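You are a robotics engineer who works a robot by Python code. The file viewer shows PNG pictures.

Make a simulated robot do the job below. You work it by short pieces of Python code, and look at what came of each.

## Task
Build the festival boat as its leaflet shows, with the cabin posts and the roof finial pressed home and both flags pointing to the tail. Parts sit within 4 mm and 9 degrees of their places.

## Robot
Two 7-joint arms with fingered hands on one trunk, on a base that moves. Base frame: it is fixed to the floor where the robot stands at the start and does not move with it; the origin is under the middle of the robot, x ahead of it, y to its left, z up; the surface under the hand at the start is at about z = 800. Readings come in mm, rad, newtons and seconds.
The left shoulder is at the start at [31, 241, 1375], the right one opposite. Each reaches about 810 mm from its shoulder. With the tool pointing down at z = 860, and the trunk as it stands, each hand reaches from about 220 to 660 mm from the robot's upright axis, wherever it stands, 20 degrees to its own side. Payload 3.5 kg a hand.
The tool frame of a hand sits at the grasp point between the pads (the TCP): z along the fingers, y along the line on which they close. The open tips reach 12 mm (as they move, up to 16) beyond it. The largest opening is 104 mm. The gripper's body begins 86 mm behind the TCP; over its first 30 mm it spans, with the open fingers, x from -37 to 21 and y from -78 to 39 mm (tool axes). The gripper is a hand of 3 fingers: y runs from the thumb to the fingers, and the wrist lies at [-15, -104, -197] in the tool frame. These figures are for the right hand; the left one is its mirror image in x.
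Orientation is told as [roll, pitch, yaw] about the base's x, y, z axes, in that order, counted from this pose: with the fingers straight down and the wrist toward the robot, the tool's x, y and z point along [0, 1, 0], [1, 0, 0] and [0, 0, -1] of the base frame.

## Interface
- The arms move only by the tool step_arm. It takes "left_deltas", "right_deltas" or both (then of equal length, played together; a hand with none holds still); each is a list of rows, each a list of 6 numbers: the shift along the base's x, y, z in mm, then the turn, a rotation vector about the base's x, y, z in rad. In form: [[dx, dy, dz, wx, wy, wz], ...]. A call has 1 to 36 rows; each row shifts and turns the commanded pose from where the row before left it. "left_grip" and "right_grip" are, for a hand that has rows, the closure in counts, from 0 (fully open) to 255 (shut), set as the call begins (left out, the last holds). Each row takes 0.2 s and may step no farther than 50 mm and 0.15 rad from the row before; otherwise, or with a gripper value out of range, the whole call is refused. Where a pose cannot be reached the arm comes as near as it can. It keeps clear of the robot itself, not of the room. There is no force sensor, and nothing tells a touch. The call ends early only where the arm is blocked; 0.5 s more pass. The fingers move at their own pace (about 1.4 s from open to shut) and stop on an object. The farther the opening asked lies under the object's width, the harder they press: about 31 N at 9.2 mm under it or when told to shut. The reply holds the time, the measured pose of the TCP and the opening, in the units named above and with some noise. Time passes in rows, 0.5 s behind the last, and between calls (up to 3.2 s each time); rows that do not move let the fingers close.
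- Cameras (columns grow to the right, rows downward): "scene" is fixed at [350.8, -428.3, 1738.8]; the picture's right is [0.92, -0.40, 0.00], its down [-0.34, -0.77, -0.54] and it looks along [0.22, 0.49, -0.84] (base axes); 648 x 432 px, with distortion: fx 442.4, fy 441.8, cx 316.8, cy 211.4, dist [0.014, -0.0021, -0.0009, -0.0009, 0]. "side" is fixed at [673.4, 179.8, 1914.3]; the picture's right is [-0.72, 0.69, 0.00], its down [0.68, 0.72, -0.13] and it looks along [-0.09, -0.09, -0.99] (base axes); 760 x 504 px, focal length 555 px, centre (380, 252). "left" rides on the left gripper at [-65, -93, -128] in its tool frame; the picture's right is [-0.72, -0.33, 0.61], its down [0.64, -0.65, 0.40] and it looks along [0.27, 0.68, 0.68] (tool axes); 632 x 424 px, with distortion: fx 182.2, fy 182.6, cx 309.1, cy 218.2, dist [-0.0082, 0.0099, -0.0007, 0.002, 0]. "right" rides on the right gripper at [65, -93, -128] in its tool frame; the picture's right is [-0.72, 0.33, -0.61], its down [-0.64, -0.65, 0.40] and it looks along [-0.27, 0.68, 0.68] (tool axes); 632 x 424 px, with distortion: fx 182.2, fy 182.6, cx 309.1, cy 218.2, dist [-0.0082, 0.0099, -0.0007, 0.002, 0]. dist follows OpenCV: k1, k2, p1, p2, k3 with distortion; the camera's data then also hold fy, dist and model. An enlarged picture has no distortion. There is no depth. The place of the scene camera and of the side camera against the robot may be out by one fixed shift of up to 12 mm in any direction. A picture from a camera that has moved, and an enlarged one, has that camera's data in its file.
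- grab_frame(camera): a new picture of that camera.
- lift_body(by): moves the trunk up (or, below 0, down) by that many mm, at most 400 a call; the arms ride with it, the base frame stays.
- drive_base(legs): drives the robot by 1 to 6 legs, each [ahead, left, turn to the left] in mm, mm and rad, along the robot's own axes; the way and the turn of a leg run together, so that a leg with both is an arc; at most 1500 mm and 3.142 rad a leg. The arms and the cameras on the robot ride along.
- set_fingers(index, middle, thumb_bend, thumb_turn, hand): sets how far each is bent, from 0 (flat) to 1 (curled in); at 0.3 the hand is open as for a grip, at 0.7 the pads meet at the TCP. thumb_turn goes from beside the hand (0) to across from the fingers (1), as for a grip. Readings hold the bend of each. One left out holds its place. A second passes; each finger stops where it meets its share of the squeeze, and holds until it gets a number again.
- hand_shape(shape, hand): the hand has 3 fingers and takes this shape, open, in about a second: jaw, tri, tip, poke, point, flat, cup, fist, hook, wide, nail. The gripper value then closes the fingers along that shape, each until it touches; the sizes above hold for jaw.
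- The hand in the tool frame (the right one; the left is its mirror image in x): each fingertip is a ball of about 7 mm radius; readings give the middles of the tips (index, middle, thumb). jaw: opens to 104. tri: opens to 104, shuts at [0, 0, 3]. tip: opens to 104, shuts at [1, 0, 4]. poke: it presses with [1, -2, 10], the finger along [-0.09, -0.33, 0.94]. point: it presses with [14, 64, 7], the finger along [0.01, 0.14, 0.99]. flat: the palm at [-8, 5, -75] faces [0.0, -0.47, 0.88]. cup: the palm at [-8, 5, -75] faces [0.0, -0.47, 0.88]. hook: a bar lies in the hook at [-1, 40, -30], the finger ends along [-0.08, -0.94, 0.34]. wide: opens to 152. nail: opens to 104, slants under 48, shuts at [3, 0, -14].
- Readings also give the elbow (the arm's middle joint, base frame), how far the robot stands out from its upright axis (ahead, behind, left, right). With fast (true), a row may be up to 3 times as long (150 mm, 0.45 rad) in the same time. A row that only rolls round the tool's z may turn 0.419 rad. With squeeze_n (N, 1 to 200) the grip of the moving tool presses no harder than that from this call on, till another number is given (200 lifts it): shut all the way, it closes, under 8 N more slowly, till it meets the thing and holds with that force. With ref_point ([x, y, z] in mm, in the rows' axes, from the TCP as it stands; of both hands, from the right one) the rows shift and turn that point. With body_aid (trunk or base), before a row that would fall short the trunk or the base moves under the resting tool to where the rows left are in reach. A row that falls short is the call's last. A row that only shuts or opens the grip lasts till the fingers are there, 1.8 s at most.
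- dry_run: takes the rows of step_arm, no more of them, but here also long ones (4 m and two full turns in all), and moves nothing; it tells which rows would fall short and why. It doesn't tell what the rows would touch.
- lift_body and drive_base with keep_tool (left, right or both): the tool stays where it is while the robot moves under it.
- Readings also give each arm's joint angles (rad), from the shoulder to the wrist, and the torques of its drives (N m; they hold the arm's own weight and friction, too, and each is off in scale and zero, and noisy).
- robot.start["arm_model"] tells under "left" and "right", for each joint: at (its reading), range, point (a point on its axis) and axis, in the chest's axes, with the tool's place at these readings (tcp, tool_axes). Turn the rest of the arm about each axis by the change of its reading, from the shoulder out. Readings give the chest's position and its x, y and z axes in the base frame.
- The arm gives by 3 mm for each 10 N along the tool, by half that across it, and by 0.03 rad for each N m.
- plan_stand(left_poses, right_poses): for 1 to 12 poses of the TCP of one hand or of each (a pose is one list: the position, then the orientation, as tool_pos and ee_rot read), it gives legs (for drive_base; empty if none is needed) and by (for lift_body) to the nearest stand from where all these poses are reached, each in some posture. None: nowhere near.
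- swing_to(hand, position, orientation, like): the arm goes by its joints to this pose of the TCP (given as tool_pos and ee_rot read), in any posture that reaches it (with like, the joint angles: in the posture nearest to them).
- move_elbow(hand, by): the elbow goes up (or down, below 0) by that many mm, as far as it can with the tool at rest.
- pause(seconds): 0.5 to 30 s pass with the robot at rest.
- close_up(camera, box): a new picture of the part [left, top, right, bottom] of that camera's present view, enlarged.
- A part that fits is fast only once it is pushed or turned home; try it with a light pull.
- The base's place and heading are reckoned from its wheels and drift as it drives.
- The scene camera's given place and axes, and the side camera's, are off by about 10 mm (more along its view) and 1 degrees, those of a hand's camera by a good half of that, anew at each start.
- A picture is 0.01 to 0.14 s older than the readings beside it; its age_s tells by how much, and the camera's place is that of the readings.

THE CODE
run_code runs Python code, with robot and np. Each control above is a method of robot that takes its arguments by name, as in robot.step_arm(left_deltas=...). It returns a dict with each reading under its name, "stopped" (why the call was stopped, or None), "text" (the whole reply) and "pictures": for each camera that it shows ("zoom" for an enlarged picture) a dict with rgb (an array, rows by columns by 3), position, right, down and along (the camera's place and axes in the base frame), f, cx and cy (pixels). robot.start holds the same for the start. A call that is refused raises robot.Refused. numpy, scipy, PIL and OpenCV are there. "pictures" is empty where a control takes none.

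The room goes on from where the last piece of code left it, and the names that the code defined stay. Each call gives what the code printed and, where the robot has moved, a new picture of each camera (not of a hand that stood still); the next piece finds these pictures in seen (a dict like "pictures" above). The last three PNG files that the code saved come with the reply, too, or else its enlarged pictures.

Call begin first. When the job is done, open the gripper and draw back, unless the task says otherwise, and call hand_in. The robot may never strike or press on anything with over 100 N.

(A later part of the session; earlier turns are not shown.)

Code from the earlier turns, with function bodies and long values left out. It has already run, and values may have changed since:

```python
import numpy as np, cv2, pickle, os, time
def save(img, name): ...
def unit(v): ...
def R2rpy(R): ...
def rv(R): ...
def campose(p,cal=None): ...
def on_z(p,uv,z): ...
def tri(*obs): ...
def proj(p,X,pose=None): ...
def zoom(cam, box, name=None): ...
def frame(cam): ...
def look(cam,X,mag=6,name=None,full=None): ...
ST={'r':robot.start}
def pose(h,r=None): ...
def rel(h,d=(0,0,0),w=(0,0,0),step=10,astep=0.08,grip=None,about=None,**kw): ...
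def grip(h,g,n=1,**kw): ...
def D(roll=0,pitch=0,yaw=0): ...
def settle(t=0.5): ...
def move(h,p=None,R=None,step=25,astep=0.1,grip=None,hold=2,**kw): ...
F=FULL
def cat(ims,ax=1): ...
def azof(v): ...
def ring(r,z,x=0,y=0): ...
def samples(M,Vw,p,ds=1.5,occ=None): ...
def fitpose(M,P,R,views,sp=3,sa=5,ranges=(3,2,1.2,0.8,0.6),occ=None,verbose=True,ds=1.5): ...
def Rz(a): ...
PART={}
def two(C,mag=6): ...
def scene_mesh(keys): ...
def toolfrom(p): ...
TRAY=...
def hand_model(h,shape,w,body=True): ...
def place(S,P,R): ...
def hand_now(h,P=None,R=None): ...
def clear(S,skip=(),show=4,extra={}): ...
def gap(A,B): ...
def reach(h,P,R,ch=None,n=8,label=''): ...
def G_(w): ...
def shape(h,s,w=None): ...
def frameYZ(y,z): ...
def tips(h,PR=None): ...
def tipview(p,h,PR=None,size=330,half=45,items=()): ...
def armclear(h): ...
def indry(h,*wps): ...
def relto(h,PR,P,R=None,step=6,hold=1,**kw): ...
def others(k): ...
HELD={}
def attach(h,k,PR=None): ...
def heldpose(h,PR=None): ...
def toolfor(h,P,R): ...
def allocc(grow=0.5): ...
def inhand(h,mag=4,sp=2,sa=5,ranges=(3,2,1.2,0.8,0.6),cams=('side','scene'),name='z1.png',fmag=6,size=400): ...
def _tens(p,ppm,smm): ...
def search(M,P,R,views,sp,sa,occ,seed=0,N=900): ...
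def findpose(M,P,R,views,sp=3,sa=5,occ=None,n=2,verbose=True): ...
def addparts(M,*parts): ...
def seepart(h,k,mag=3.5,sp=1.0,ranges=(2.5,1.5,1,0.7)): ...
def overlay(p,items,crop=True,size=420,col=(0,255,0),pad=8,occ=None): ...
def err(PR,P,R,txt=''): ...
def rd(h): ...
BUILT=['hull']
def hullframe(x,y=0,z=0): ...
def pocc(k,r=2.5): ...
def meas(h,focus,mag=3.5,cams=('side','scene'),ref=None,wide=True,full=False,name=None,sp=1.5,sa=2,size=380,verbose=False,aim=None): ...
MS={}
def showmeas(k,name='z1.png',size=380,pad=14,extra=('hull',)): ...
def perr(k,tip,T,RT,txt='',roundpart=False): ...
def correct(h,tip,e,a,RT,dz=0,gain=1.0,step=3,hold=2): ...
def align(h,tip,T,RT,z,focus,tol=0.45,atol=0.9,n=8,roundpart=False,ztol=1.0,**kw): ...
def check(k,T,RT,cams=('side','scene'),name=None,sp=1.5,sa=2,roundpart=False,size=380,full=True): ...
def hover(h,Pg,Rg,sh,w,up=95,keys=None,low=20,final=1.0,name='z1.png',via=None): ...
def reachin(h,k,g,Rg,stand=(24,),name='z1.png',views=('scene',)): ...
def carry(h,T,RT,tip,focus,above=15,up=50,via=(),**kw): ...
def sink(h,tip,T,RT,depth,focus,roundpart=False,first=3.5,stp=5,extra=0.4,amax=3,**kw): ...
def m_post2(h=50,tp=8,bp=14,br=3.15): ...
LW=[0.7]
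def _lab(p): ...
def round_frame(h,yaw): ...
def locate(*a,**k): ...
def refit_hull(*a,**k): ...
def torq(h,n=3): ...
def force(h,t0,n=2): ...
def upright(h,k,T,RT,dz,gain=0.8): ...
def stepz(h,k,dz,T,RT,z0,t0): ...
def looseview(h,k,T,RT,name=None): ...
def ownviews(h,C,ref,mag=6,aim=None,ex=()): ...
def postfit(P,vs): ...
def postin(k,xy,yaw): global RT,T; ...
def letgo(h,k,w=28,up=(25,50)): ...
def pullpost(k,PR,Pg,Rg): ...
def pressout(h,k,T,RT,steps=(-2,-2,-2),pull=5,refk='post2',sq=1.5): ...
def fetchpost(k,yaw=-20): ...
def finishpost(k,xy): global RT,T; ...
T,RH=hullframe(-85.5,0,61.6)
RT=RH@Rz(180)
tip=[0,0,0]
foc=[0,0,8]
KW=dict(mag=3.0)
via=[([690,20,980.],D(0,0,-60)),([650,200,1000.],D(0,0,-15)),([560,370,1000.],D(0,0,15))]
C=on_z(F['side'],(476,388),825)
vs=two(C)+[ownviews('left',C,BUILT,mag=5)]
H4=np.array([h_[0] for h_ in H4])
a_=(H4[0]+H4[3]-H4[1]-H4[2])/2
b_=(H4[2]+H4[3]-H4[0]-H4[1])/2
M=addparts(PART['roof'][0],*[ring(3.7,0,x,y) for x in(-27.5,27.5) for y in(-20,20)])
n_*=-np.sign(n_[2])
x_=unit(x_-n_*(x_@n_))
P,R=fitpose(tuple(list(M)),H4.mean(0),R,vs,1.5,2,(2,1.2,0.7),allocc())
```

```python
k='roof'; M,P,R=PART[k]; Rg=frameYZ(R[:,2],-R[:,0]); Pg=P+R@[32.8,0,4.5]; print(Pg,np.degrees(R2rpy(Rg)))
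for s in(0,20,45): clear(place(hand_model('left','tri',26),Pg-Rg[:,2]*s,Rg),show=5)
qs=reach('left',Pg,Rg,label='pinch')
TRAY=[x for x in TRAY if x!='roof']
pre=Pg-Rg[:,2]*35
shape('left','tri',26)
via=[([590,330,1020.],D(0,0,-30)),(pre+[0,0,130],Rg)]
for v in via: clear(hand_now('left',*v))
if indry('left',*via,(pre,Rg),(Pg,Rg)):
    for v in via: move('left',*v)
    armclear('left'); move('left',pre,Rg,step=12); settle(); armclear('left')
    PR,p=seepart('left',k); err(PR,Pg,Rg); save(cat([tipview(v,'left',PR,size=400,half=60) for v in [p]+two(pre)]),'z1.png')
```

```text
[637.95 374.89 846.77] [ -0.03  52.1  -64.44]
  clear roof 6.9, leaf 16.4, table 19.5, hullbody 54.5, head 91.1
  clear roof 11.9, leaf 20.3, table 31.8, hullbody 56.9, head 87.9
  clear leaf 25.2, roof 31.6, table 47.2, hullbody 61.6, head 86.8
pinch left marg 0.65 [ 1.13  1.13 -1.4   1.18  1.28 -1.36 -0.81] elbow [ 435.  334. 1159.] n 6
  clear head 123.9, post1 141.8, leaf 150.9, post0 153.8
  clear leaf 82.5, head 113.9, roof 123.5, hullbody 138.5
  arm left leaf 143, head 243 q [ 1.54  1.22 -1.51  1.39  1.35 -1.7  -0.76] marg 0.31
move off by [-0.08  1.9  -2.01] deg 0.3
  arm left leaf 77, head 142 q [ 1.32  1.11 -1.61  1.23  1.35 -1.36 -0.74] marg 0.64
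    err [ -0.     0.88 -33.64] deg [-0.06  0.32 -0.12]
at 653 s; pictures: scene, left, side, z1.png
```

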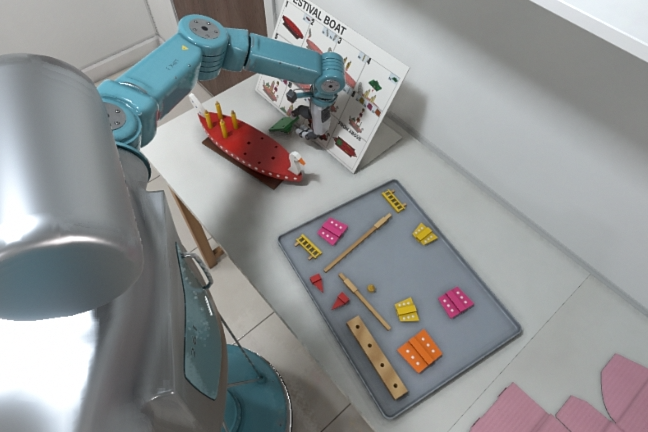

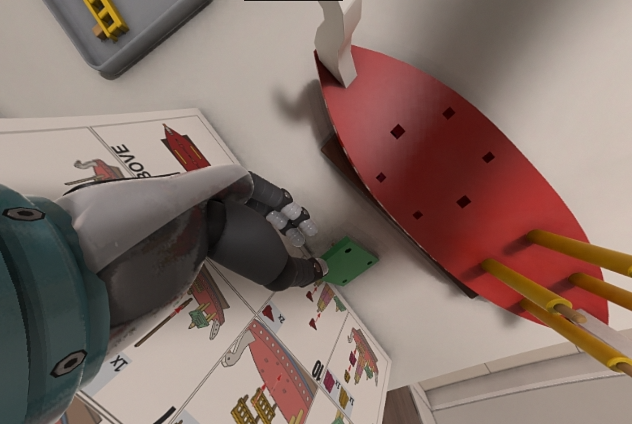

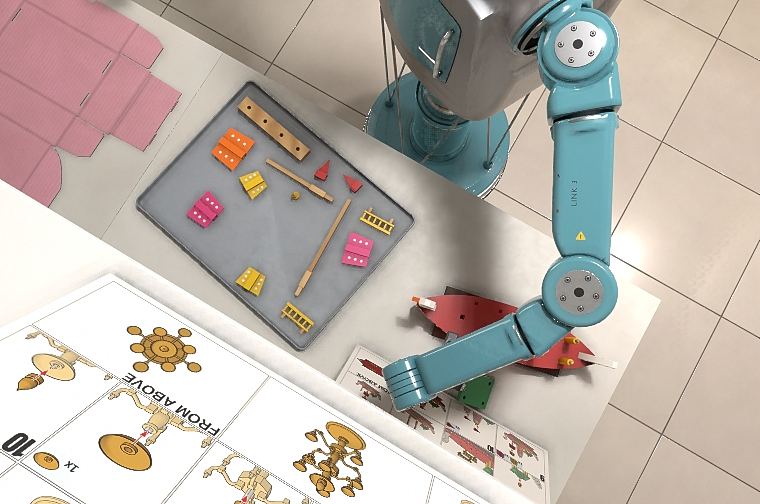

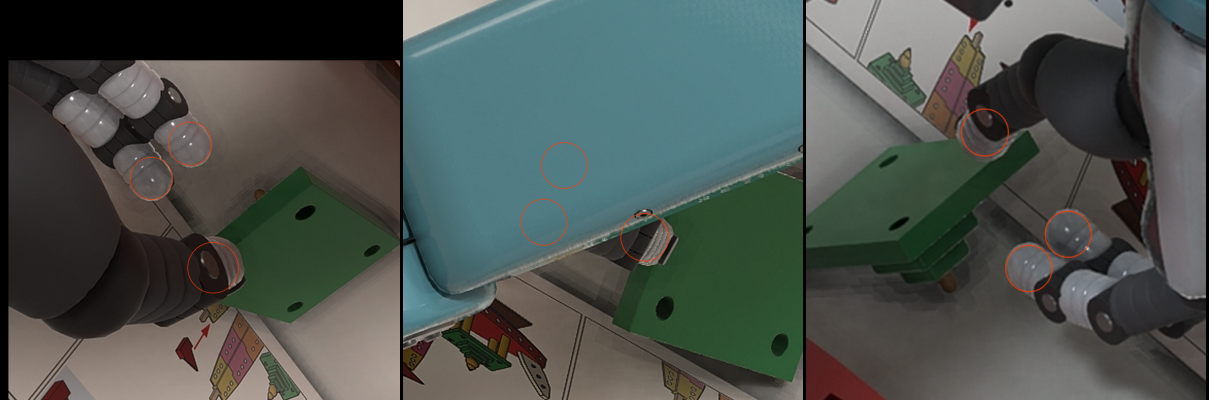

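```python
relto('left',PR,Pg-Rg[:,2]*14,Rg); PR,p=seepart('left',k); err(PR,Pg,Rg)
relto('left',PR,Pg+Rg[:,2]*0.5,Rg,step=4); PR,p=seepart('left',k); e,a=err(PR,Pg,Rg)
if np.abs(e).max()<2.5:
    grip('left',255,n=3,squeeze_n=12); rd('left'); attach('left',k,PR)
    rel('left',[-3,-1,15],step=3); rel('left',[-22,-8,60],step=10); rd('left')
    if ST['r']['left_gripper_width']>1.5:
        move('left',[615,340,1000],D(0,15,-55),astep=0.06,step=15); rd('left'); inhand('left',sp=2,sa=5,mag=3)
```

```text
err [ -1.23   0.84 -14.99] deg [-0.34 -0.46 -0.22]
    err [ 1.18 -1.27 -0.06] deg [-0.12  0.4  -0.21]
  left w 1.5 [[-9.1, 6.1, 4.8], [8.7, 7.2, 3.4], [0.3, -10.7, 3.3]]
  left w 2.0 [[-9.4, 5.9, 4.2], [8.7, 7.2, 3.4], [0.3, -10.7, 3.3]]
move off by [1.16 0.51 3.06] deg 0.2
  left w 2.3 [[-8.4, 6.5, 3.8], [8.7, 7.2, 3.4], [0.3, -10.7, 3.3]]
  search 0.56 [-0.26  2.96  0.2   1.32  0.14 -0.73]
  fit left 258/269, side 102/136, scene 303/497
  moved [ 0.03  0.01  0.01  0.   -0.01 -0.02] sd [0.09 0.09 0.17 0.16 0.18 0.21]
  in hand [-0.14 -6.01 34.52] change [ 1.26 -2.7   1.67] [1.07 0.8  0.89] tool-read [ 0.78 -0.18  1.33]
at 663 s; pictures: scene, left, side, z1.png
```

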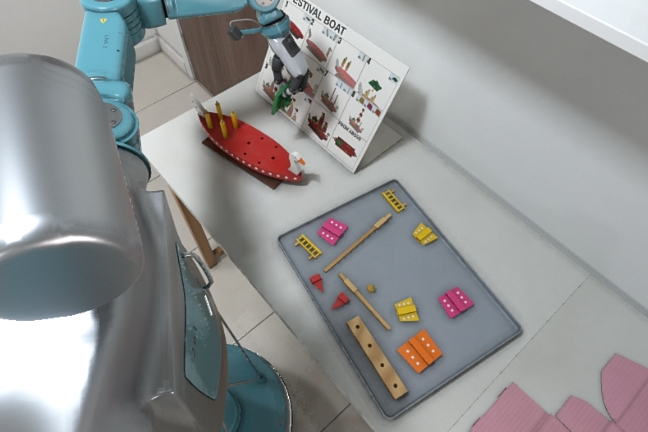

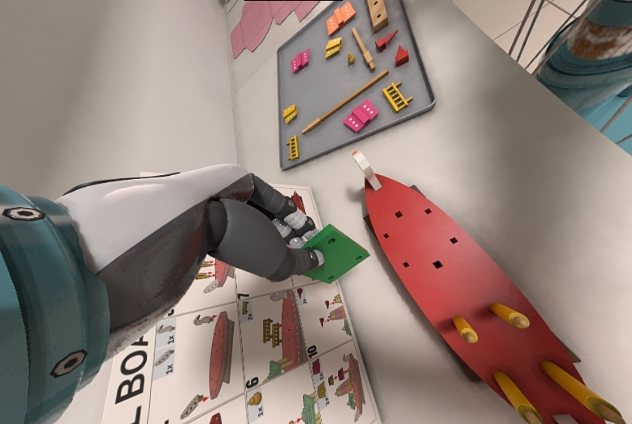

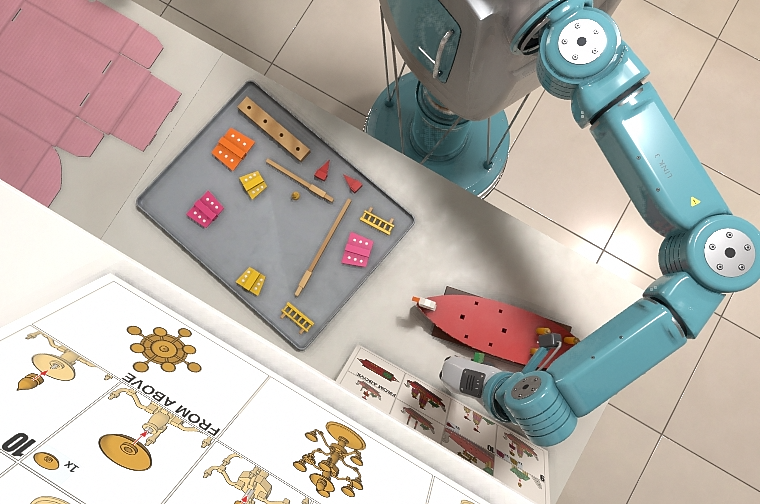

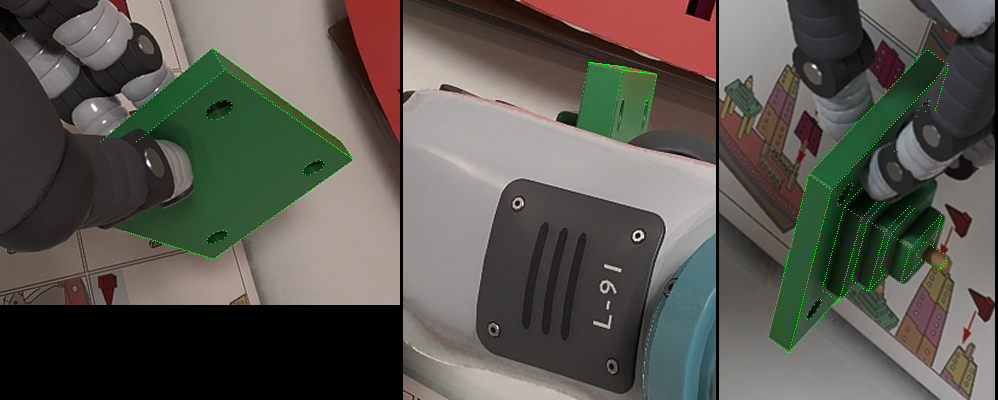

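```python
RgR=frameYZ([0,-1,0],[0,0,-1]); gR=np.array([-2,-0.8,6.6])
PL,RL=np.array([650,-60,985.]),D(0,0,-70); Ph,Rh=heldpose('left',(PL,RL)); PRr,RRr=Ph+Rh@gR,Rh@RgR
B=place(hand_model('right','tri',74),PRr,RRr); print('gap',gap(B,hand_now('left',PL,RL))); clear(B,skip=['roof'])
via=[([640,230,1030.],D(0,0,-55))]
shape('right','tri',76)
pre=PRr-RRr[:,2]*70
if indry('left',*via,(PL,RL)) and indry('right',([600,-400,1000],D(30,0,20)),(pre,RRr),(PRr,RRr)):
    move('left',*via[0],step=15,astep=0.06); move('left',PL,RL,step=18,astep=0.06); rd('left')
    move('right',[600,-400,1000],D(30,0,20)); move('right',pre,RRr); settle(); armclear('right')
    inhand('left',sp=2,sa=3,mag=3,cams=('scene','right','side'),name='z2.png')
    PR,e=reachin('right',k,gR,RgR,stand=(35,14),views=('scene','left'))
```

```text
gap 26.72253564673868
  clear rack 60.4, O 63.3, YA 75.2, mastS 77.0
move off by [-2.68 -0.41  0.16] deg 0.4
  left w 2.3 [[-8.4, 6.5, 3.8], [8.7, 7.2, 3.4], [0.3, -10.7, 3.3]]
move off by [ 0.17 -1.36  3.28] deg 0.5
  arm right rim 67, O 68 q [ 0.86 -0.04 -0.62  0.59  2.16 -1.1  -0.33] marg 0.37
  search 0.33 [-3.61  0.53  0.85  6.69 -0.28  3.09]
  fit left 127/282, scene 176/463, right 402/561
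  moved [ 0.   -0.03 -0.    0.02  0.01 -0.02] sd [0.08 0.13 0.12 0.23 0.21 0.26]
  in hand [-1.38 -8.75 34.16] change [-1.24 -2.75 -0.36] [ 6.33  2.08 -2.78] tool-read [-2.14 -2.26  1.27]
    err [  8.91  -2.1  -74.3 ] deg [-3.49 -6.27  1.81]
    err [  2.01  -1.34 -45.73] deg [-1.24 -2.33  0.54]
    err [  1.57  -0.99 -12.12] deg [ 0.27  0.4  -0.15]
    err [-0.71  0.01 -0.51] deg [ 0.14 -0.16  0.21]
  hand gap 24.9
at 681 s; pictures: scene, right, left, side, z2.png, z1.png
```

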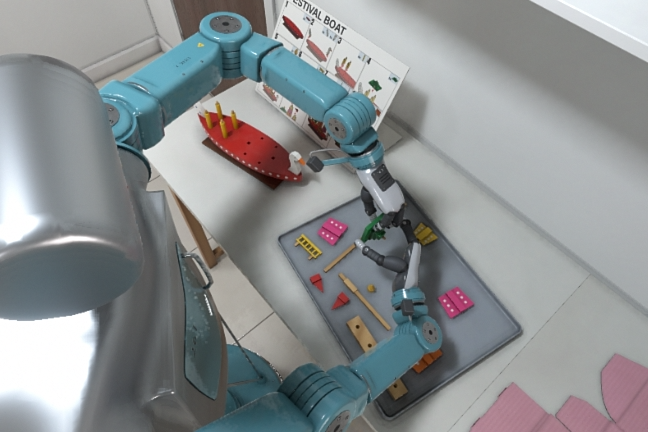

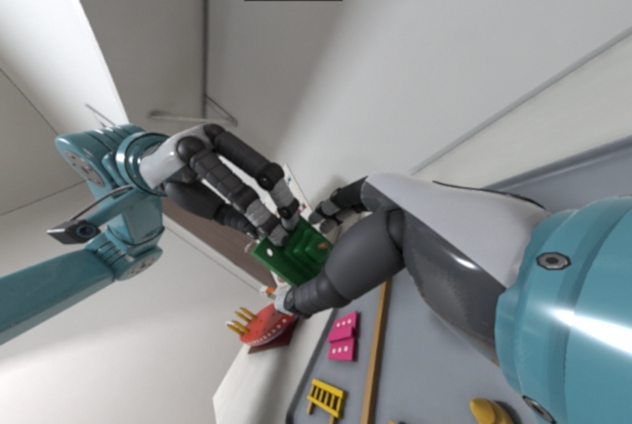

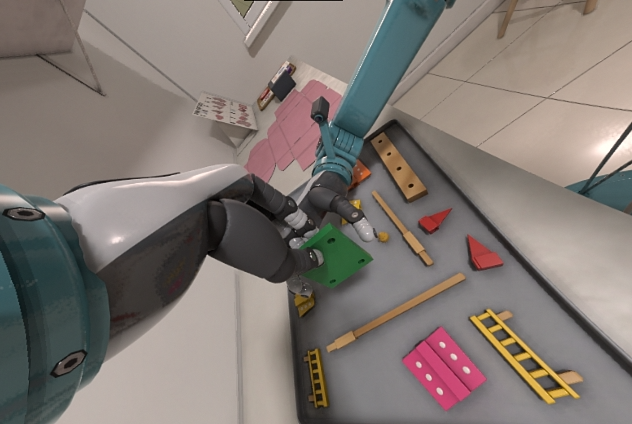

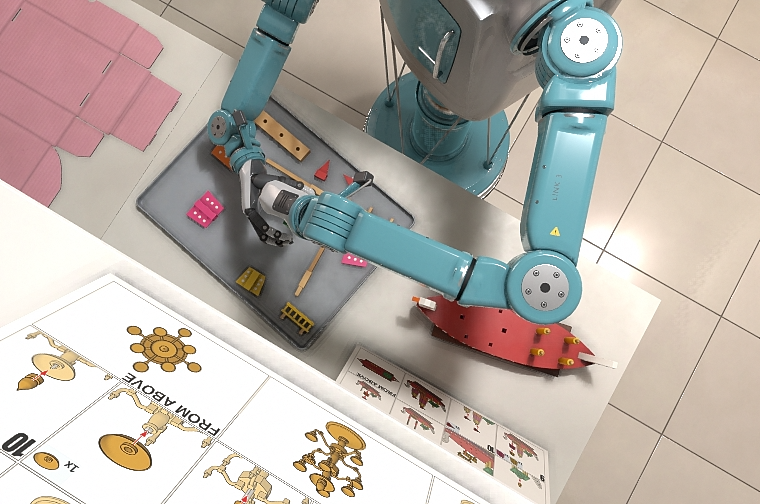

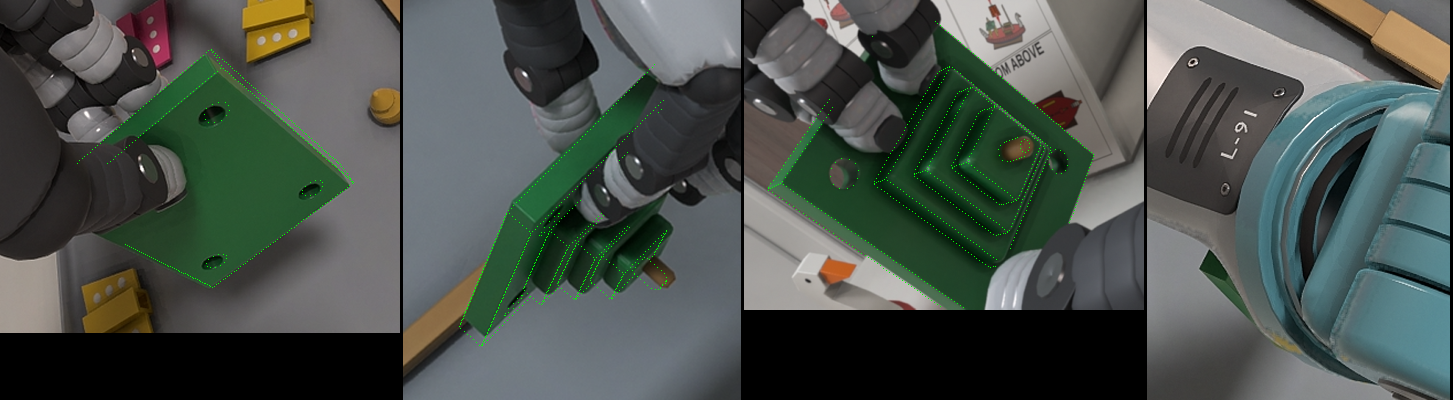

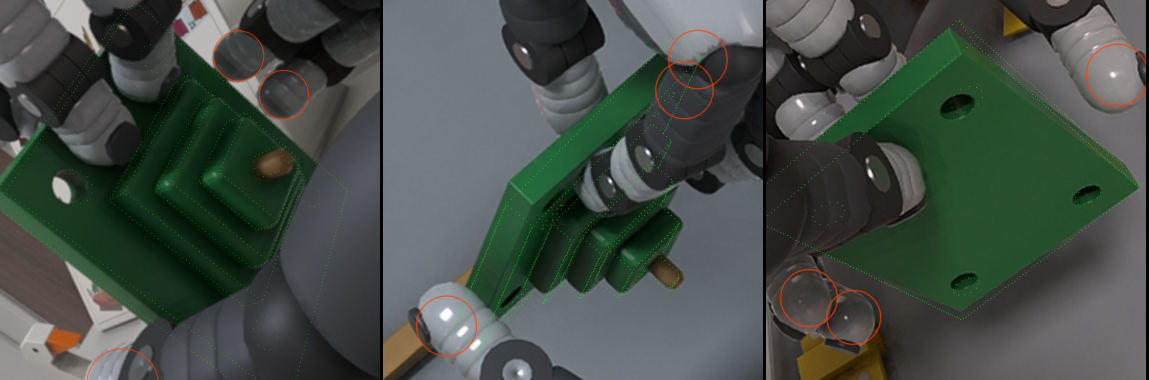

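```python
LW[0]=0.7
oc=allocc(); M=PART[k][0]; own=look('left',PART[k][1],3); sc=look('scene',PART[k][1],6)
P,R=findpose(M,PART[k][1],PART[k][2],[own,sc],3,5,oc,n=4); PART[k]=[M,P,R]; attach('left',k)
inhand('left',sp=1.5,sa=2,mag=3,cams=('scene',),name='z2.png')
M,P,R=PART[k]; print('right tips in part frame (readings)',(tips('right')-P)@R)
PR,p=seepart('right',k,mag=3,sp=1.5,ranges=(3.5,2.5,1.5,1,0.7)); print('by camera',(tips('right',PR)-P)@R); err(PR,P+R@gR,R@RgR)
save(cat([tipview(v,'right',PR,size=450,half=55,items=[PART[k]]) for v in [p,sc,own]]),'z1.png')
```

```text
search 0.44 [ 0.4   0.19  1.67 -2.    1.93 -2.91]
  search 0.45 [ 0.21 -0.12  0.04 -0.14 -0.13  0.32]
  fit left 255/277, scene 202/416
  moved [0.   0.01 0.01 0.02 0.   0.  ] sd [0.13 0.09 0.19 0.17 0.25 0.28]
  in hand [-0.57 -9.08 33.07] change [ 2.74 -1.37  1.31] [-0.01  0.05  0.19] tool-read [-2.05 -2.21  1.34]
right tips in part frame (readings) [[  8.29 -46.12  -1.36]
 [ -9.49 -47.08  -1.56]
 [ -2.66  44.55   5.02]]
by camera [[  7.65 -45.55   0.91]
 [-10.13 -46.59   0.77]
 [ -3.63  45.08   7.25]]
    err [-0.52  0.54 -1.25] deg [ 3.59  0.94 -2.03]
at 681 s; pictures: z2.png, z1.png
```

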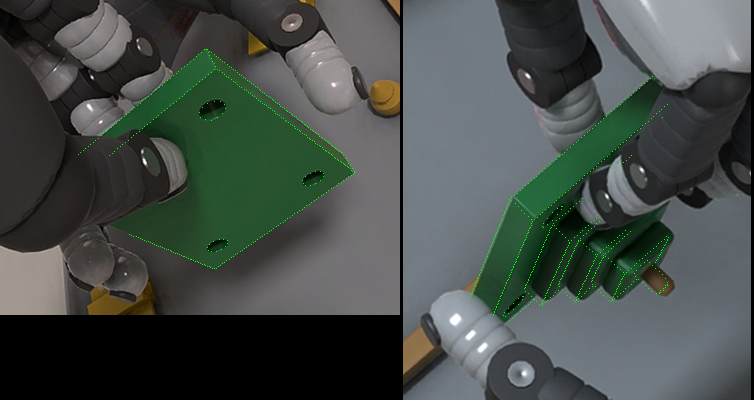

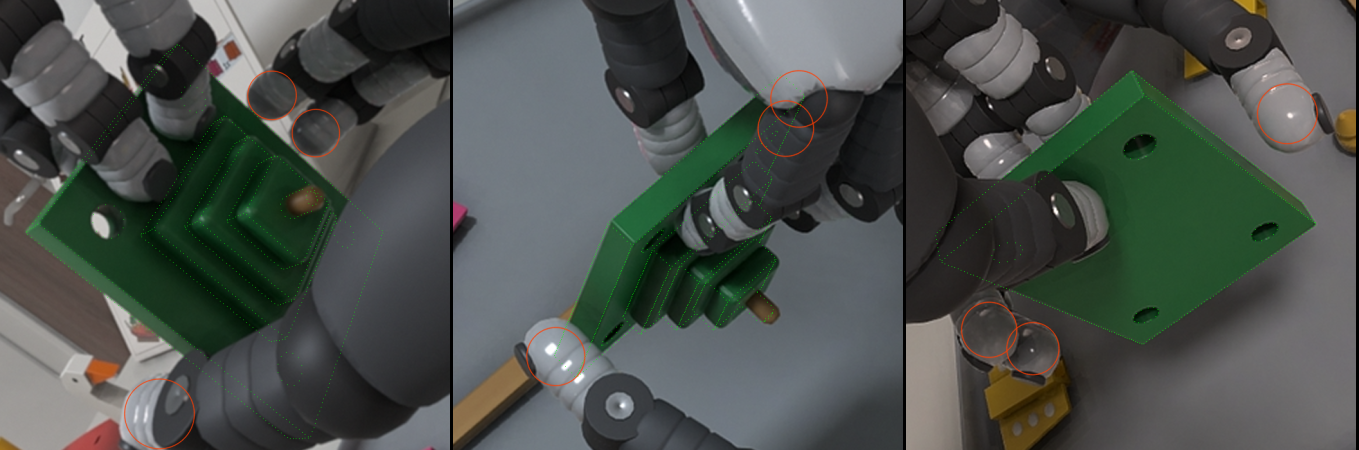

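```python
src=r'''
def hview(h,C,mag,ref,ex=(),verbose=False):
    "enlarged picture of hand camera h about C, located on the parts ref"
    f=frame(h); v=look(h,C,mag,full=f); oc=allocc(1.5)+sum([pocc(x) for x in ex],[])
    M=scene_mesh(ref); I,t=samples(M,M[0],f,4,oc); E=M[1]; X=M[0][E[I,0]]*(1-t[:,None])+M[0][E[I,1]]*t[:,None]; X=X[np.linalg.norm(X-campose(f)[0],axis=1)<520]
    if len(X)<30: print('  no reference for',h); return v
    uv=proj(f,X); lo,hi=np.percentile(uv,2,axis=0)-6,np.percentile(uv,98,axis=0)+6; m=np.clip(min(632/(hi[0]-lo[0]),424/(hi[1]-lo[1])),1.7,4)
    w=np.array([632,424])/m/2; c=np.clip((lo+hi)/2 if m>1.7 else np.median(uv,0),w,[632,424]-w)
    locate([v,zoom(h,np.r_[c-w,c+w])],ref,sp=0.9,sa=0.12,ranges=(3,2,1.2,0.7),occ=oc,verbose=verbose,ds=2); return v
def inhand2(h,cams=('scene',),mag=3.5,sp=2.5,sa=4,name='z1.png',ref=None,size=380,verbose=False):
    k=HELD[h][0]; M=PART[k][0]; P,R=heldpose(h); PART[k]=[M,P,R]; C=P+R@M[0].mean(0); ref=ref or TRAY+BUILT; oc=allocc()
    vs=[hview(c,C,mag,ref,[k],verbose) if c in('left','right') else look(c,C,6) for c in (h,)+tuple(cams)]
    P,R=heldpose(h,toolfrom(vs[0])); P,R=findpose(M,P,R,vs,sp,sa,oc,n=3); P,R=fitpose(M,P,R,vs,1,2,(1.2,0.8,0.6),oc); PART[k]=[M,P,R]
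    PR=toolfrom(vs[0]); old=HELD[h]; attach(h,k,PR); print('  in hand',HELD[h][1],'change',HELD[h][1]-old[1],np.degrees(rv(HELD[h][2]@old[2].T)),'tool-read',PR[0]-pose(h)[0])
    MS.update(views=vs,oc=oc,PR=PR)
    if name: showmeas(k,name,size)
    return {v['cam']:toolfrom(v) for v in vs if v['cam'] in('left','right')}
'''
open('tb30.py','w').write(src); exec(src)
TP=inhand2('left',('scene','right'),mag=3,sp=3,sa=5,verbose=True,size=450); M,P,R=PART[k]; print(TP['right'][0]-pose('right')[0]); print((tips('right',TP['right'])-P)@R); err(TP['right'],P+R@gR,R@RgR)
```

```text
fit left 432/663, left 1355/2088
  cam corr [ 1.27  0.6  -0.8   0.01  0.02 -0.  ] sd [0.3  0.35 0.2  0.06 0.06 0.02]
  fit right 249/483, right 904/1613
  cam corr [ 1.14  1.93  0.88  0.04 -0.08 -0.1 ] sd [0.28 0.22 0.4  0.04 0.06 0.02]
  search 0.38 [-0.25  0.11  0.57  0.15 -0.33  0.15]
  fit left 259/276, scene 235/416, right 166/480
  moved [ 0.   -0.   -0.01 -0.    0.01 -0.  ] sd [0.1  0.09 0.13 0.16 0.23 0.24]
  in hand [-0.66 -9.19 32.91] change [-0.09 -0.11 -0.16] [-0.03 -0.03  0.01] tool-read [-0.8  -1.66  0.37]
[ 0.8  -0.19 -1.63]
[[  7.78 -45.51  -0.55]
 [-10.   -46.57  -0.69]
 [ -3.68  45.11   5.7 ]]
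    err [-0.48  0.5   0.25] deg [ 3.54  0.93 -2.14]
at 681 s; pictures: z1.png
```

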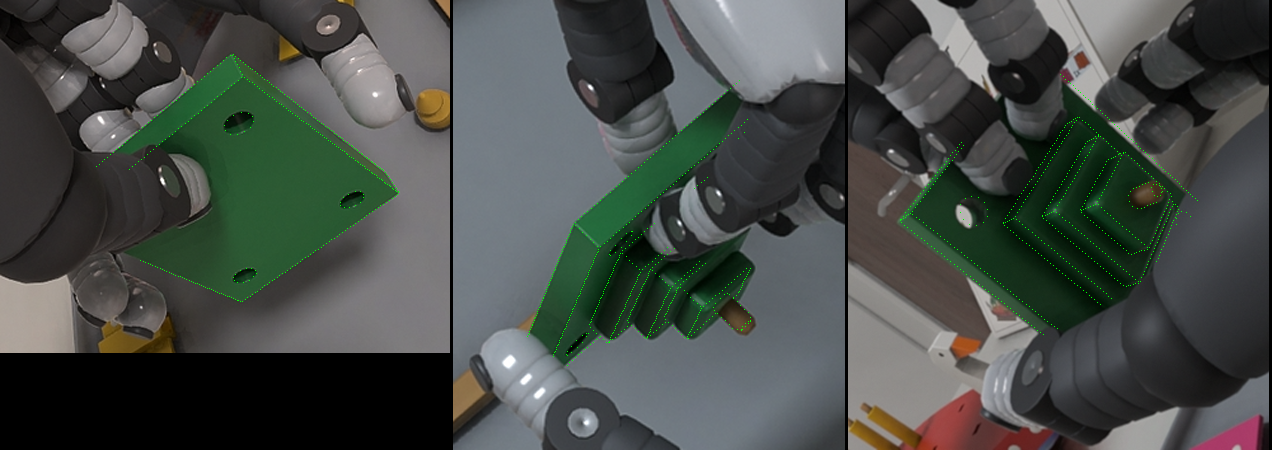

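```python
relto('right',TP['right'],P+R@gR,R@RgR); grip('right',G_(67)); settle()
TP=inhand2('left',('scene','right'),mag=3,sp=1.5,sa=2,name=None); M,P,R=PART[k]; print((tips('right',TP['right'])-P)@R); e,a=err(TP['right'],P+R@gR,R@RgR)
save(cat([tipview(v,'right',TP['right'],size=450,half=55,items=[PART[k]]) for v in MS['views']]),'z1.png')
```

```text
search 0.37 [-0.01 -0.05  0.13  0.02 -0.55  0.04]
  fit left 252/275, scene 214/394, right 174/485
  moved [ 0.01  0.   -0.01 -0.01  0.02 -0.  ] sd [0.11 0.09 0.12 0.16 0.22 0.24]
  in hand [-0.62 -9.15 32.91] change [0.05 0.04 0.  ] [-0.14  0.22  0.04] tool-read [-0.86 -1.82  0.28]
[[  5.29 -42.73   3.17]
 [-11.81 -41.14   3.61]
 [ -2.67  39.21   3.21]]
    err [-0.4   0.78 -0.38] deg [-0.24  0.2   0.31]
at 683 s; pictures: scene, right, side, z1.png
```

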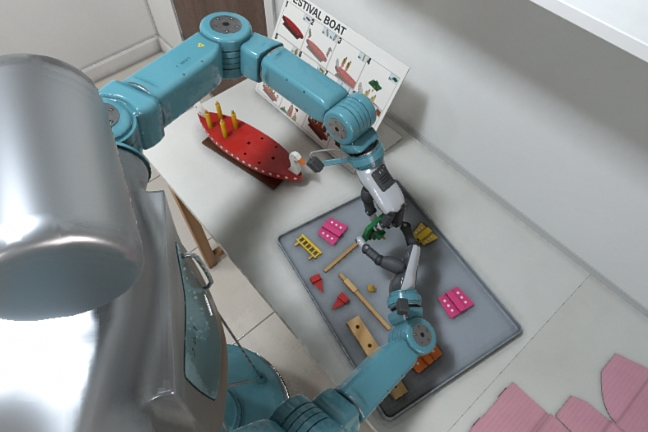

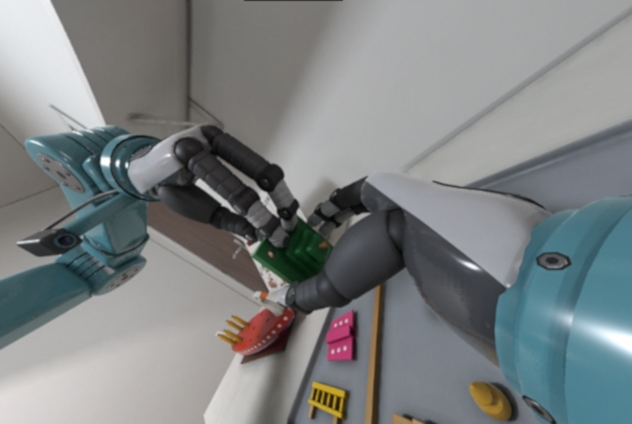

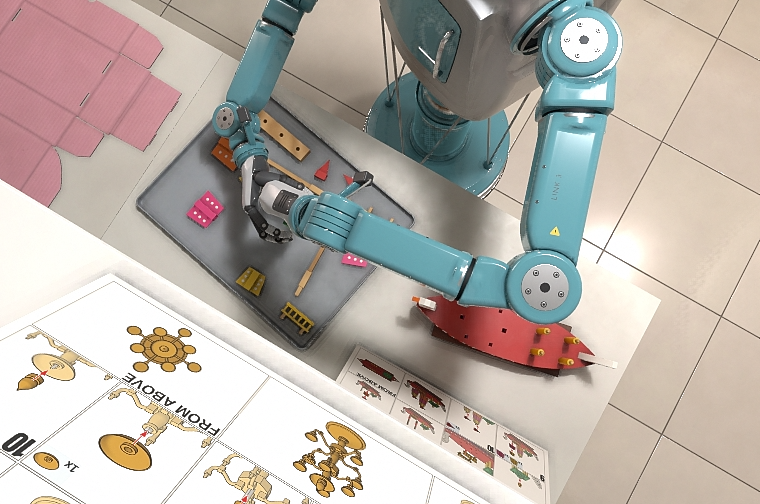

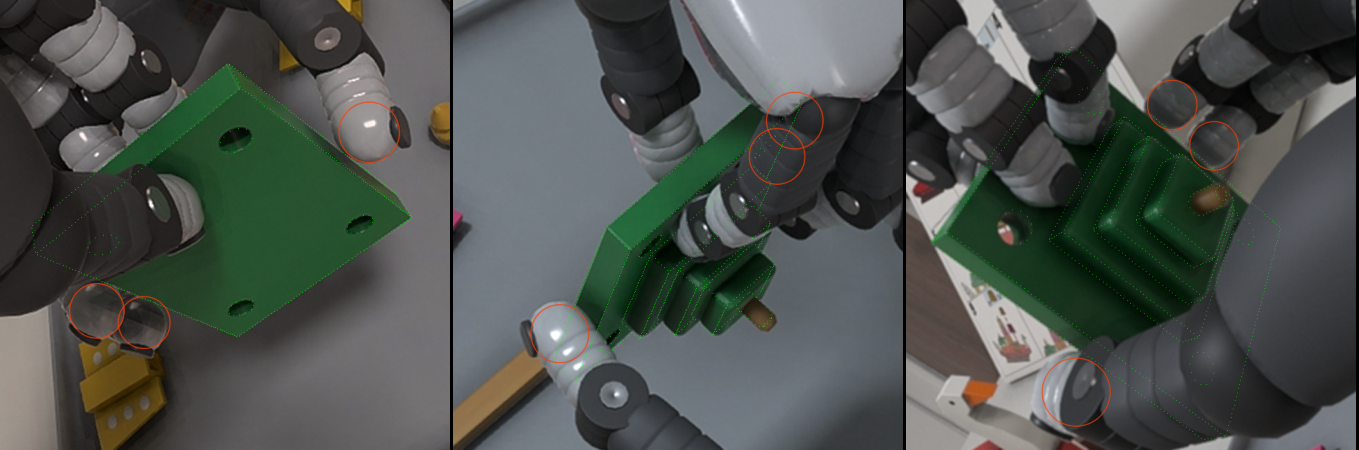

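```python
grip('right',255,n=3,squeeze_n=8); rd('right')
if 52<ST['r']['right_gripper_width']<63:
    attach('right',k,TP['right']); grip('left',G_(28)); HELD.pop('left'); rel('left',-pose('left')[1][:,2]*50,step=10); rd('right')
    move('left',[620,150,1030],D(0,0,-30))
    inhand2('right',('scene','side'),mag=3,name=None)
    Rr=D(0,0,5.8); Pr=np.array([556,-235,860.])
    if indry('right',([610,-130,940],D(35,0,10)),(Pr+[0,0,40],Rr),(Pr-[0,0,35],Rr)):
        move('right',[610,-130,940],D(35,0,10),step=15,astep=0.07); move('right',Pr+[0,0,30],Rr,step=15,astep=0.07); move('right',Pr,Rr,step=8); rd('right')
        inhand2('right',('scene','side'),mag=3,name=None); settle(15); rd('right'); inhand2('right',('scene','side'),mag=3,sp=1.5,sa=2)
```

```text
right w 54.9 [[8.7, 32.7, 3.8], [-9.3, 33.0, 4.2], [0.6, -38.1, 2.0]]
  right w 54.2 [[9.0, 32.1, 3.7], [-7.9, 31.3, 4.1], [0.6, -38.1, 2.0]]
  search 0.41 [-1.11 -0.97  0.3   0.2   1.    0.54]
  fit right 236/540, scene 264/537, side 303/381
  moved [ 0.  0.  0.  0. -0.  0.] sd [0.11 0.09 0.1  0.15 0.2  0.18]
  in hand [ 2.96 -2.85  6.6 ] change [ 0.58 -1.23 -0.37] [0.2  0.66 0.93] tool-read [-0.03  1.64 -1.1 ]
  right w 54.0 [[7.7, 32.0, 4.0], [-7.9, 31.3, 4.1], [0.0, -38.3, 3.0]]
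  search 0.52 [ 0.07 -0.37 -1.03 -1.46  0.37  0.23]
  fit right 389/555, scene 107/112, side 334/502
  moved [ 0.   -0.   -0.   -0.   -0.01  0.  ] sd [0.09 0.07 0.19 0.4  0.35 0.17]
  in hand [ 2.37 -2.75  7.75] change [-0.58  0.1   1.15] [ 0.35 -1.64 -0.24] tool-read [-0.48  0.63  0.14]
  right w 55.4 [[7.7, 32.0, 4.0], [-9.2, 31.5, 4.0], [0.0, -38.8, 2.4]]
  search 0.52 [-0.64 -0.62  0.35  1.43 -0.34  0.02]
  fit right 404/550, scene 107/113, side 332/491
  moved [ 0.01  0.   -0.02  0.03 -0.01  0.01] sd [0.09 0.07 0.19 0.41 0.33 0.16]
  in hand [ 2.05 -3.22  7.73] change [-0.33 -0.47 -0.03] [-0.56  1.61 -0.28] tool-read [-0.43  0.64  0.34]
at 712 s; pictures: scene, right, left, side, z1.png
```

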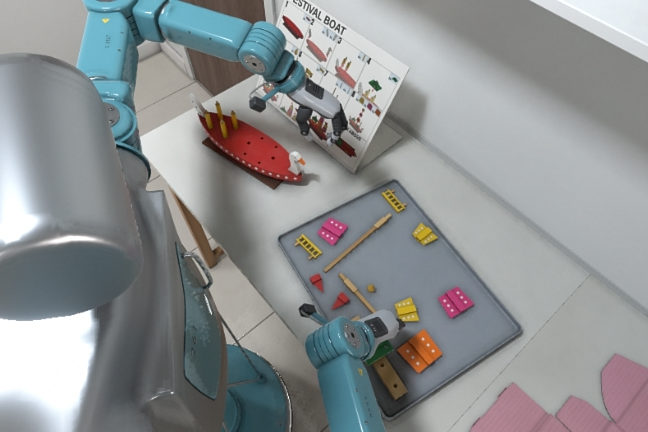

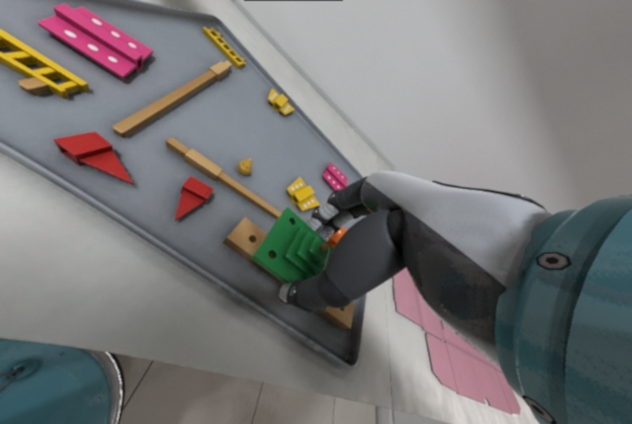

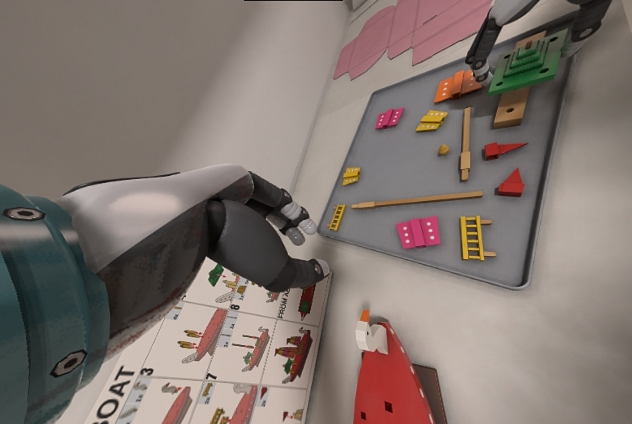

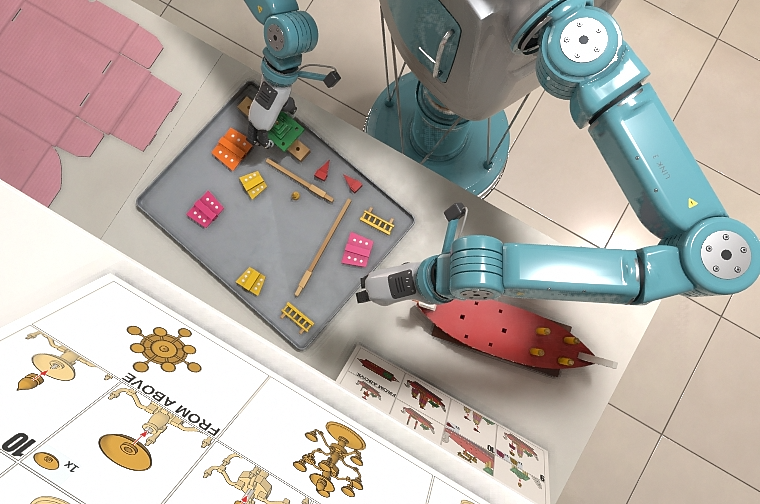

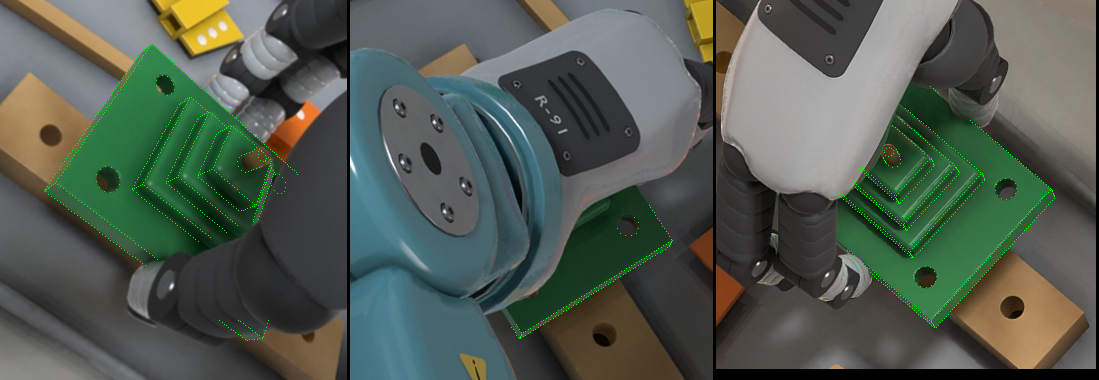

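```python
M,P,R=PART[k]; Rt=Rz(95.8) if R[1,0]>0 else Rz(-84.2); Tt=np.array([556,-235,821.4])
Pt,Rtool=toolfor('right',Tt+[0,0,5],Rt); relto('right',MS['PR'],Pt,Rtool,step=6); inhand2('right',('scene','side'),mag=3,sp=1.5,sa=2,name=None); e,a=perr(k,[0,0,0],Tt,Rt)
correct('right',[0,0,0],e,a*0,Rt,dz=-e[2]-0.6,step=1.5); settle(); grip('right',G_(76)); HELD.pop('right'); rel('right',[0,0,30],step=6); rel('right',[0,0,80],step=15)
move('right',[480,-600,1020],D(0,0,0))
P,R=findpose(M,Tt,Rt,two(Tt+[0,0,10]),2,(1,1,2),allocc()); PART[k]=[M,P,R]; print(P,R[:,2],azof(R[:,0]))
sg=np.sign(R[0,1]); Rg=frameYZ(R[:,1]*sg,[0,0,-1]); Pg=P+[0,0,5.8]+Rg[:,1]*1.0
PR=hover('left',Pg,Rg,'tri',74,up=90,low=24,final=0,keys=TRAY+[k],via=[([660,-60,1000.],D(0,0,-10))])
print((tips('left',PR)-P)@R)
```

```text
search 0.52 [ 0.09  0.04 -0.06  0.07 -0.02 -0.36]
  fit right 389/552, scene 101/113, side 333/481
  moved [ 0.    0.    0.01 -0.02  0.    0.  ] sd [0.09 0.07 0.21 0.44 0.36 0.17]
  in hand [ 2.15 -3.03  7.69] change [ 0.1   0.2  -0.04] [ 0.08 -0.09  0.18] tool-read [-0.41  0.79  0.49]
   tip [-0.29  0.81  6.15] deg [ 0.19 -0.08 -0.37] | slip
move off by [ 1.95 -1.28 -1.14] deg 0.5
  search 0.62 [ 1.04  0.12 -1.08  0.28  0.2  -0.33]
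[ 557.04 -234.91  820.05] [ 0. -0.  1.] 95.48123977453766
  clear rim 3.0, mastS 5.0, roof 5.7, table 14.7
  arm left head 208, roof 229 q [ 1.31  0.07 -1.63  1.78  0.61 -1.83  1.94] marg 0.18
    err [ -0.07   0.06 -24.82] deg [-0.01  0.1  -0.39]
    err [-0.64  0.05 -1.43] deg [-0.02  0.18  0.03]
  arm left roof 151, rim 170 q [ 1.17  0.04 -1.75  1.6   0.46 -1.66  1.97] marg 0.35
[[ -8.95 -45.25   3.47]
 [  8.35 -43.36   3.28]
 [ -1.2   44.45   4.59]]
at 735 s; pictures: scene, right, left, side, z1.png
```

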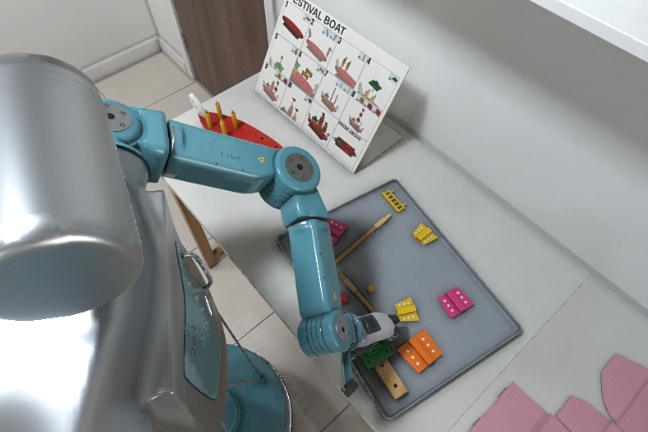

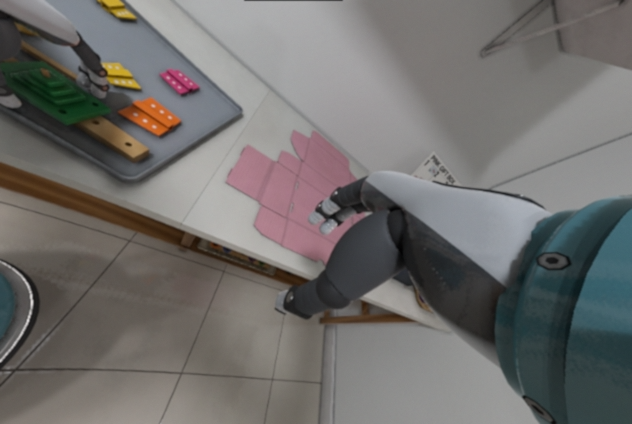

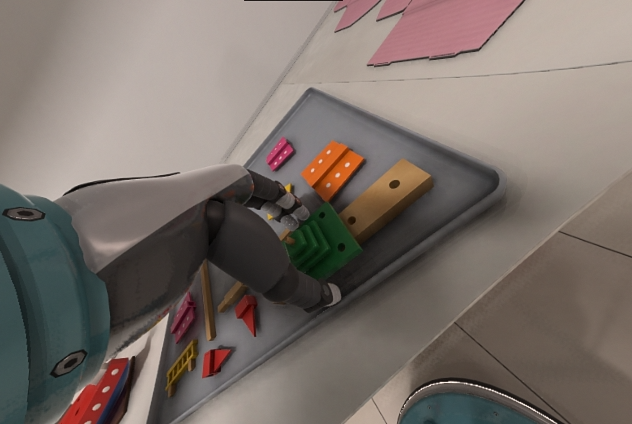

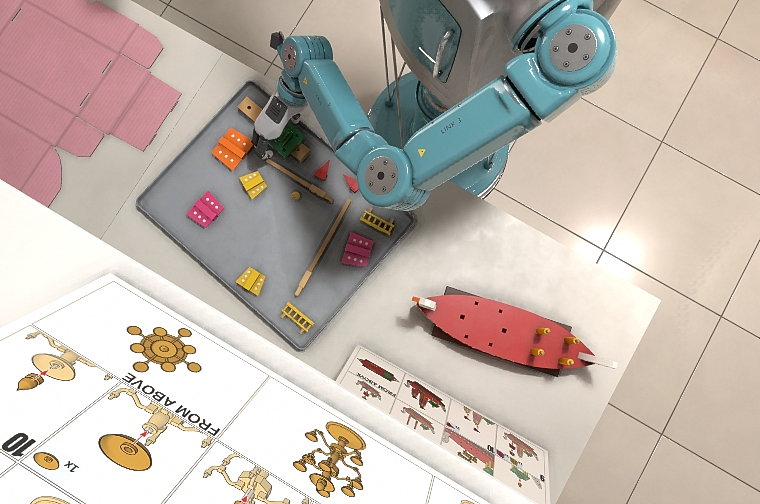

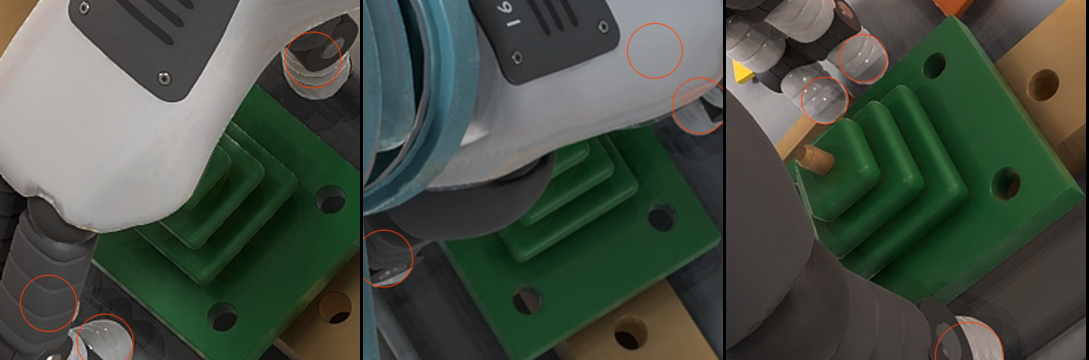

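```python
src=r'''
class Lost(Exception): pass
def guard(h,w0,tol=4):
    w=ST['r'][h+'_gripper_width']
    if abs(w-w0)>tol: raise Lost('opening %.1f, was %.1f'%(w,w0))
def carry(h,T,RT,tip,focus,above=15,up=50,via=(),step=18,**kw):
    k=HELD[h][0]; Pt,Rt=toolfor(h,T+RT@(np.array([0,0,above])-np.asarray(tip,float)),RT); print('  tool',Pt,np.degrees(R2rpy(Rt))); w0=ST['r'][h+'_gripper_width']
    clear(hand_now(h,Pt-[0,0,above-tip[2] if tip[2]<0 else above],Rt),skip=[k])
    if not indry(h,*via,(Pt+[0,0,up],Rt),(Pt-[0,0,above+10],Rt)): return False
    for v in via: move(h,*v,step=step,astep=0.07); guard(h,w0)
    move(h,Pt+[0,0,up],Rt,step=step,astep=0.07); guard(h,w0); move(h,Pt,Rt,step=10); settle(); guard(h,w0); armclear(h)
    meas(h,focus,full=True,name='z2.png',verbose=True,sp=2,sa=4,**kw)
    if SC[0]<0.2: raise Lost('part not found')
    return True
SC=[0]
def findpose(M,P,R,views,sp=3,sa=5,occ=None,n=2,verbose=True):
    o=max([search(M,P,R,views,sp,sa,occ,i) for i in range(n)],key=lambda x:x[2]); SC[0]=o[2]
    if verbose: print('  search %.2f'%o[2],o[3])
    return fitpose(M,o[0],o[1],views,np.minimum(sp,1.5),np.minimum(sa,3),(1.2,0.8,0.6),occ,verbose=False)
'''
open('tb31.py','w').write(src); exec(src)
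relto('left',PR,Pg+[0,0,0.3]); grip('left',255,n=3,squeeze_n=8); rd('left'); attach('left',k,(Pg,Rg)); rel('left',[0,0,12],step=3); settle(3); rd('left')
inhand2('left',('scene','side'),mag=3,name=None); print((tips('left',MS['PR'])-PART[k][1])@PART[k][2])
zt=((tips('left',MS['PR'])-PART[k][1])@PART[k][2])[:,2]
if zt.max()<6.2 and zt.min()>0.8:
    rel('left',[0,0,100],step=12)
    T,RH=hullframe(-85.5,0,61.6); RT=RH if HELD['left'][2][1,1]>0 else RH@Rz(180); tip=[0,0,0]; foc=[0,0,8]; KW=dict(mag=3.0)
    via=[([660,-60,965.],D(0,0,5)),([650,200,985.],D(0,0,10)),([560,370,985.],D(0,0,20))]
    carry('left',T,RT,tip,foc,above=14,up=40,via=via,**KW); perr(k,tip,T,RT)
```

```text
left w 53.6 [[-7.1, 30.7, 3.5], [9.7, 31.1, 4.0], [-0.7, -39.0, 3.1]]
  left w 53.4 [[-10.5, 30.7, 3.1], [9.7, 31.1, 4.0], [-0.7, -39.0, 3.1]]
  search 0.46 [-1.85 -0.73 -0.84  2.57  0.12 -1.95]
  fit left 291/527, scene 239/329, side 216/313
  moved [ 0.03 -0.01  0.06 -0.05  0.19  0.  ] sd [0.1  0.08 0.2  0.46 0.42 0.18]
  in hand [-0.23 -2.97  6.39] change [-0.23 -1.97  0.59] [1.34 1.42 2.01] tool-read [0.2  0.31 1.16]
[[ -8.98 -33.92   4.35]
 [ 11.19 -33.64   2.91]
 [ -1.66  36.06   2.46]]
  tool [470.3  434.49 932.22] [-1.56 -1.32 30.37]
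  clear post3 13.6, post1 16.3, post0 18.6, post2 20.3
  arm left post2 183, post0 186 q [ 1.46  2.3  -1.91  2.13  0.79 -0.57  1.04] marg 0.27
  fit left 327/491, left 453/684
  cam corr [ 0.83  0.41 -0.02  0.04 -0.03  0.01] sd [0.26 0.27 0.2  0.07 0.07 0.04]
  search 0.46 [-0.52 -0.38  0.01 -0.19 -1.52  0.83]
  fit left 495/788, side 469/682, scene 455/825
  moved [0.   0.   0.02 0.01 0.04 0.01] sd [0.07 0.09 0.17 0.23 0.3  0.16]
   tip [-1.32 -1.19 13.74] deg [-1.23  0.71  0.76] | slip [-0.23  0.41  0.13] [-1.34  0.69  0.72]
at 757 s; pictures: scene, left, side, z2.png
```

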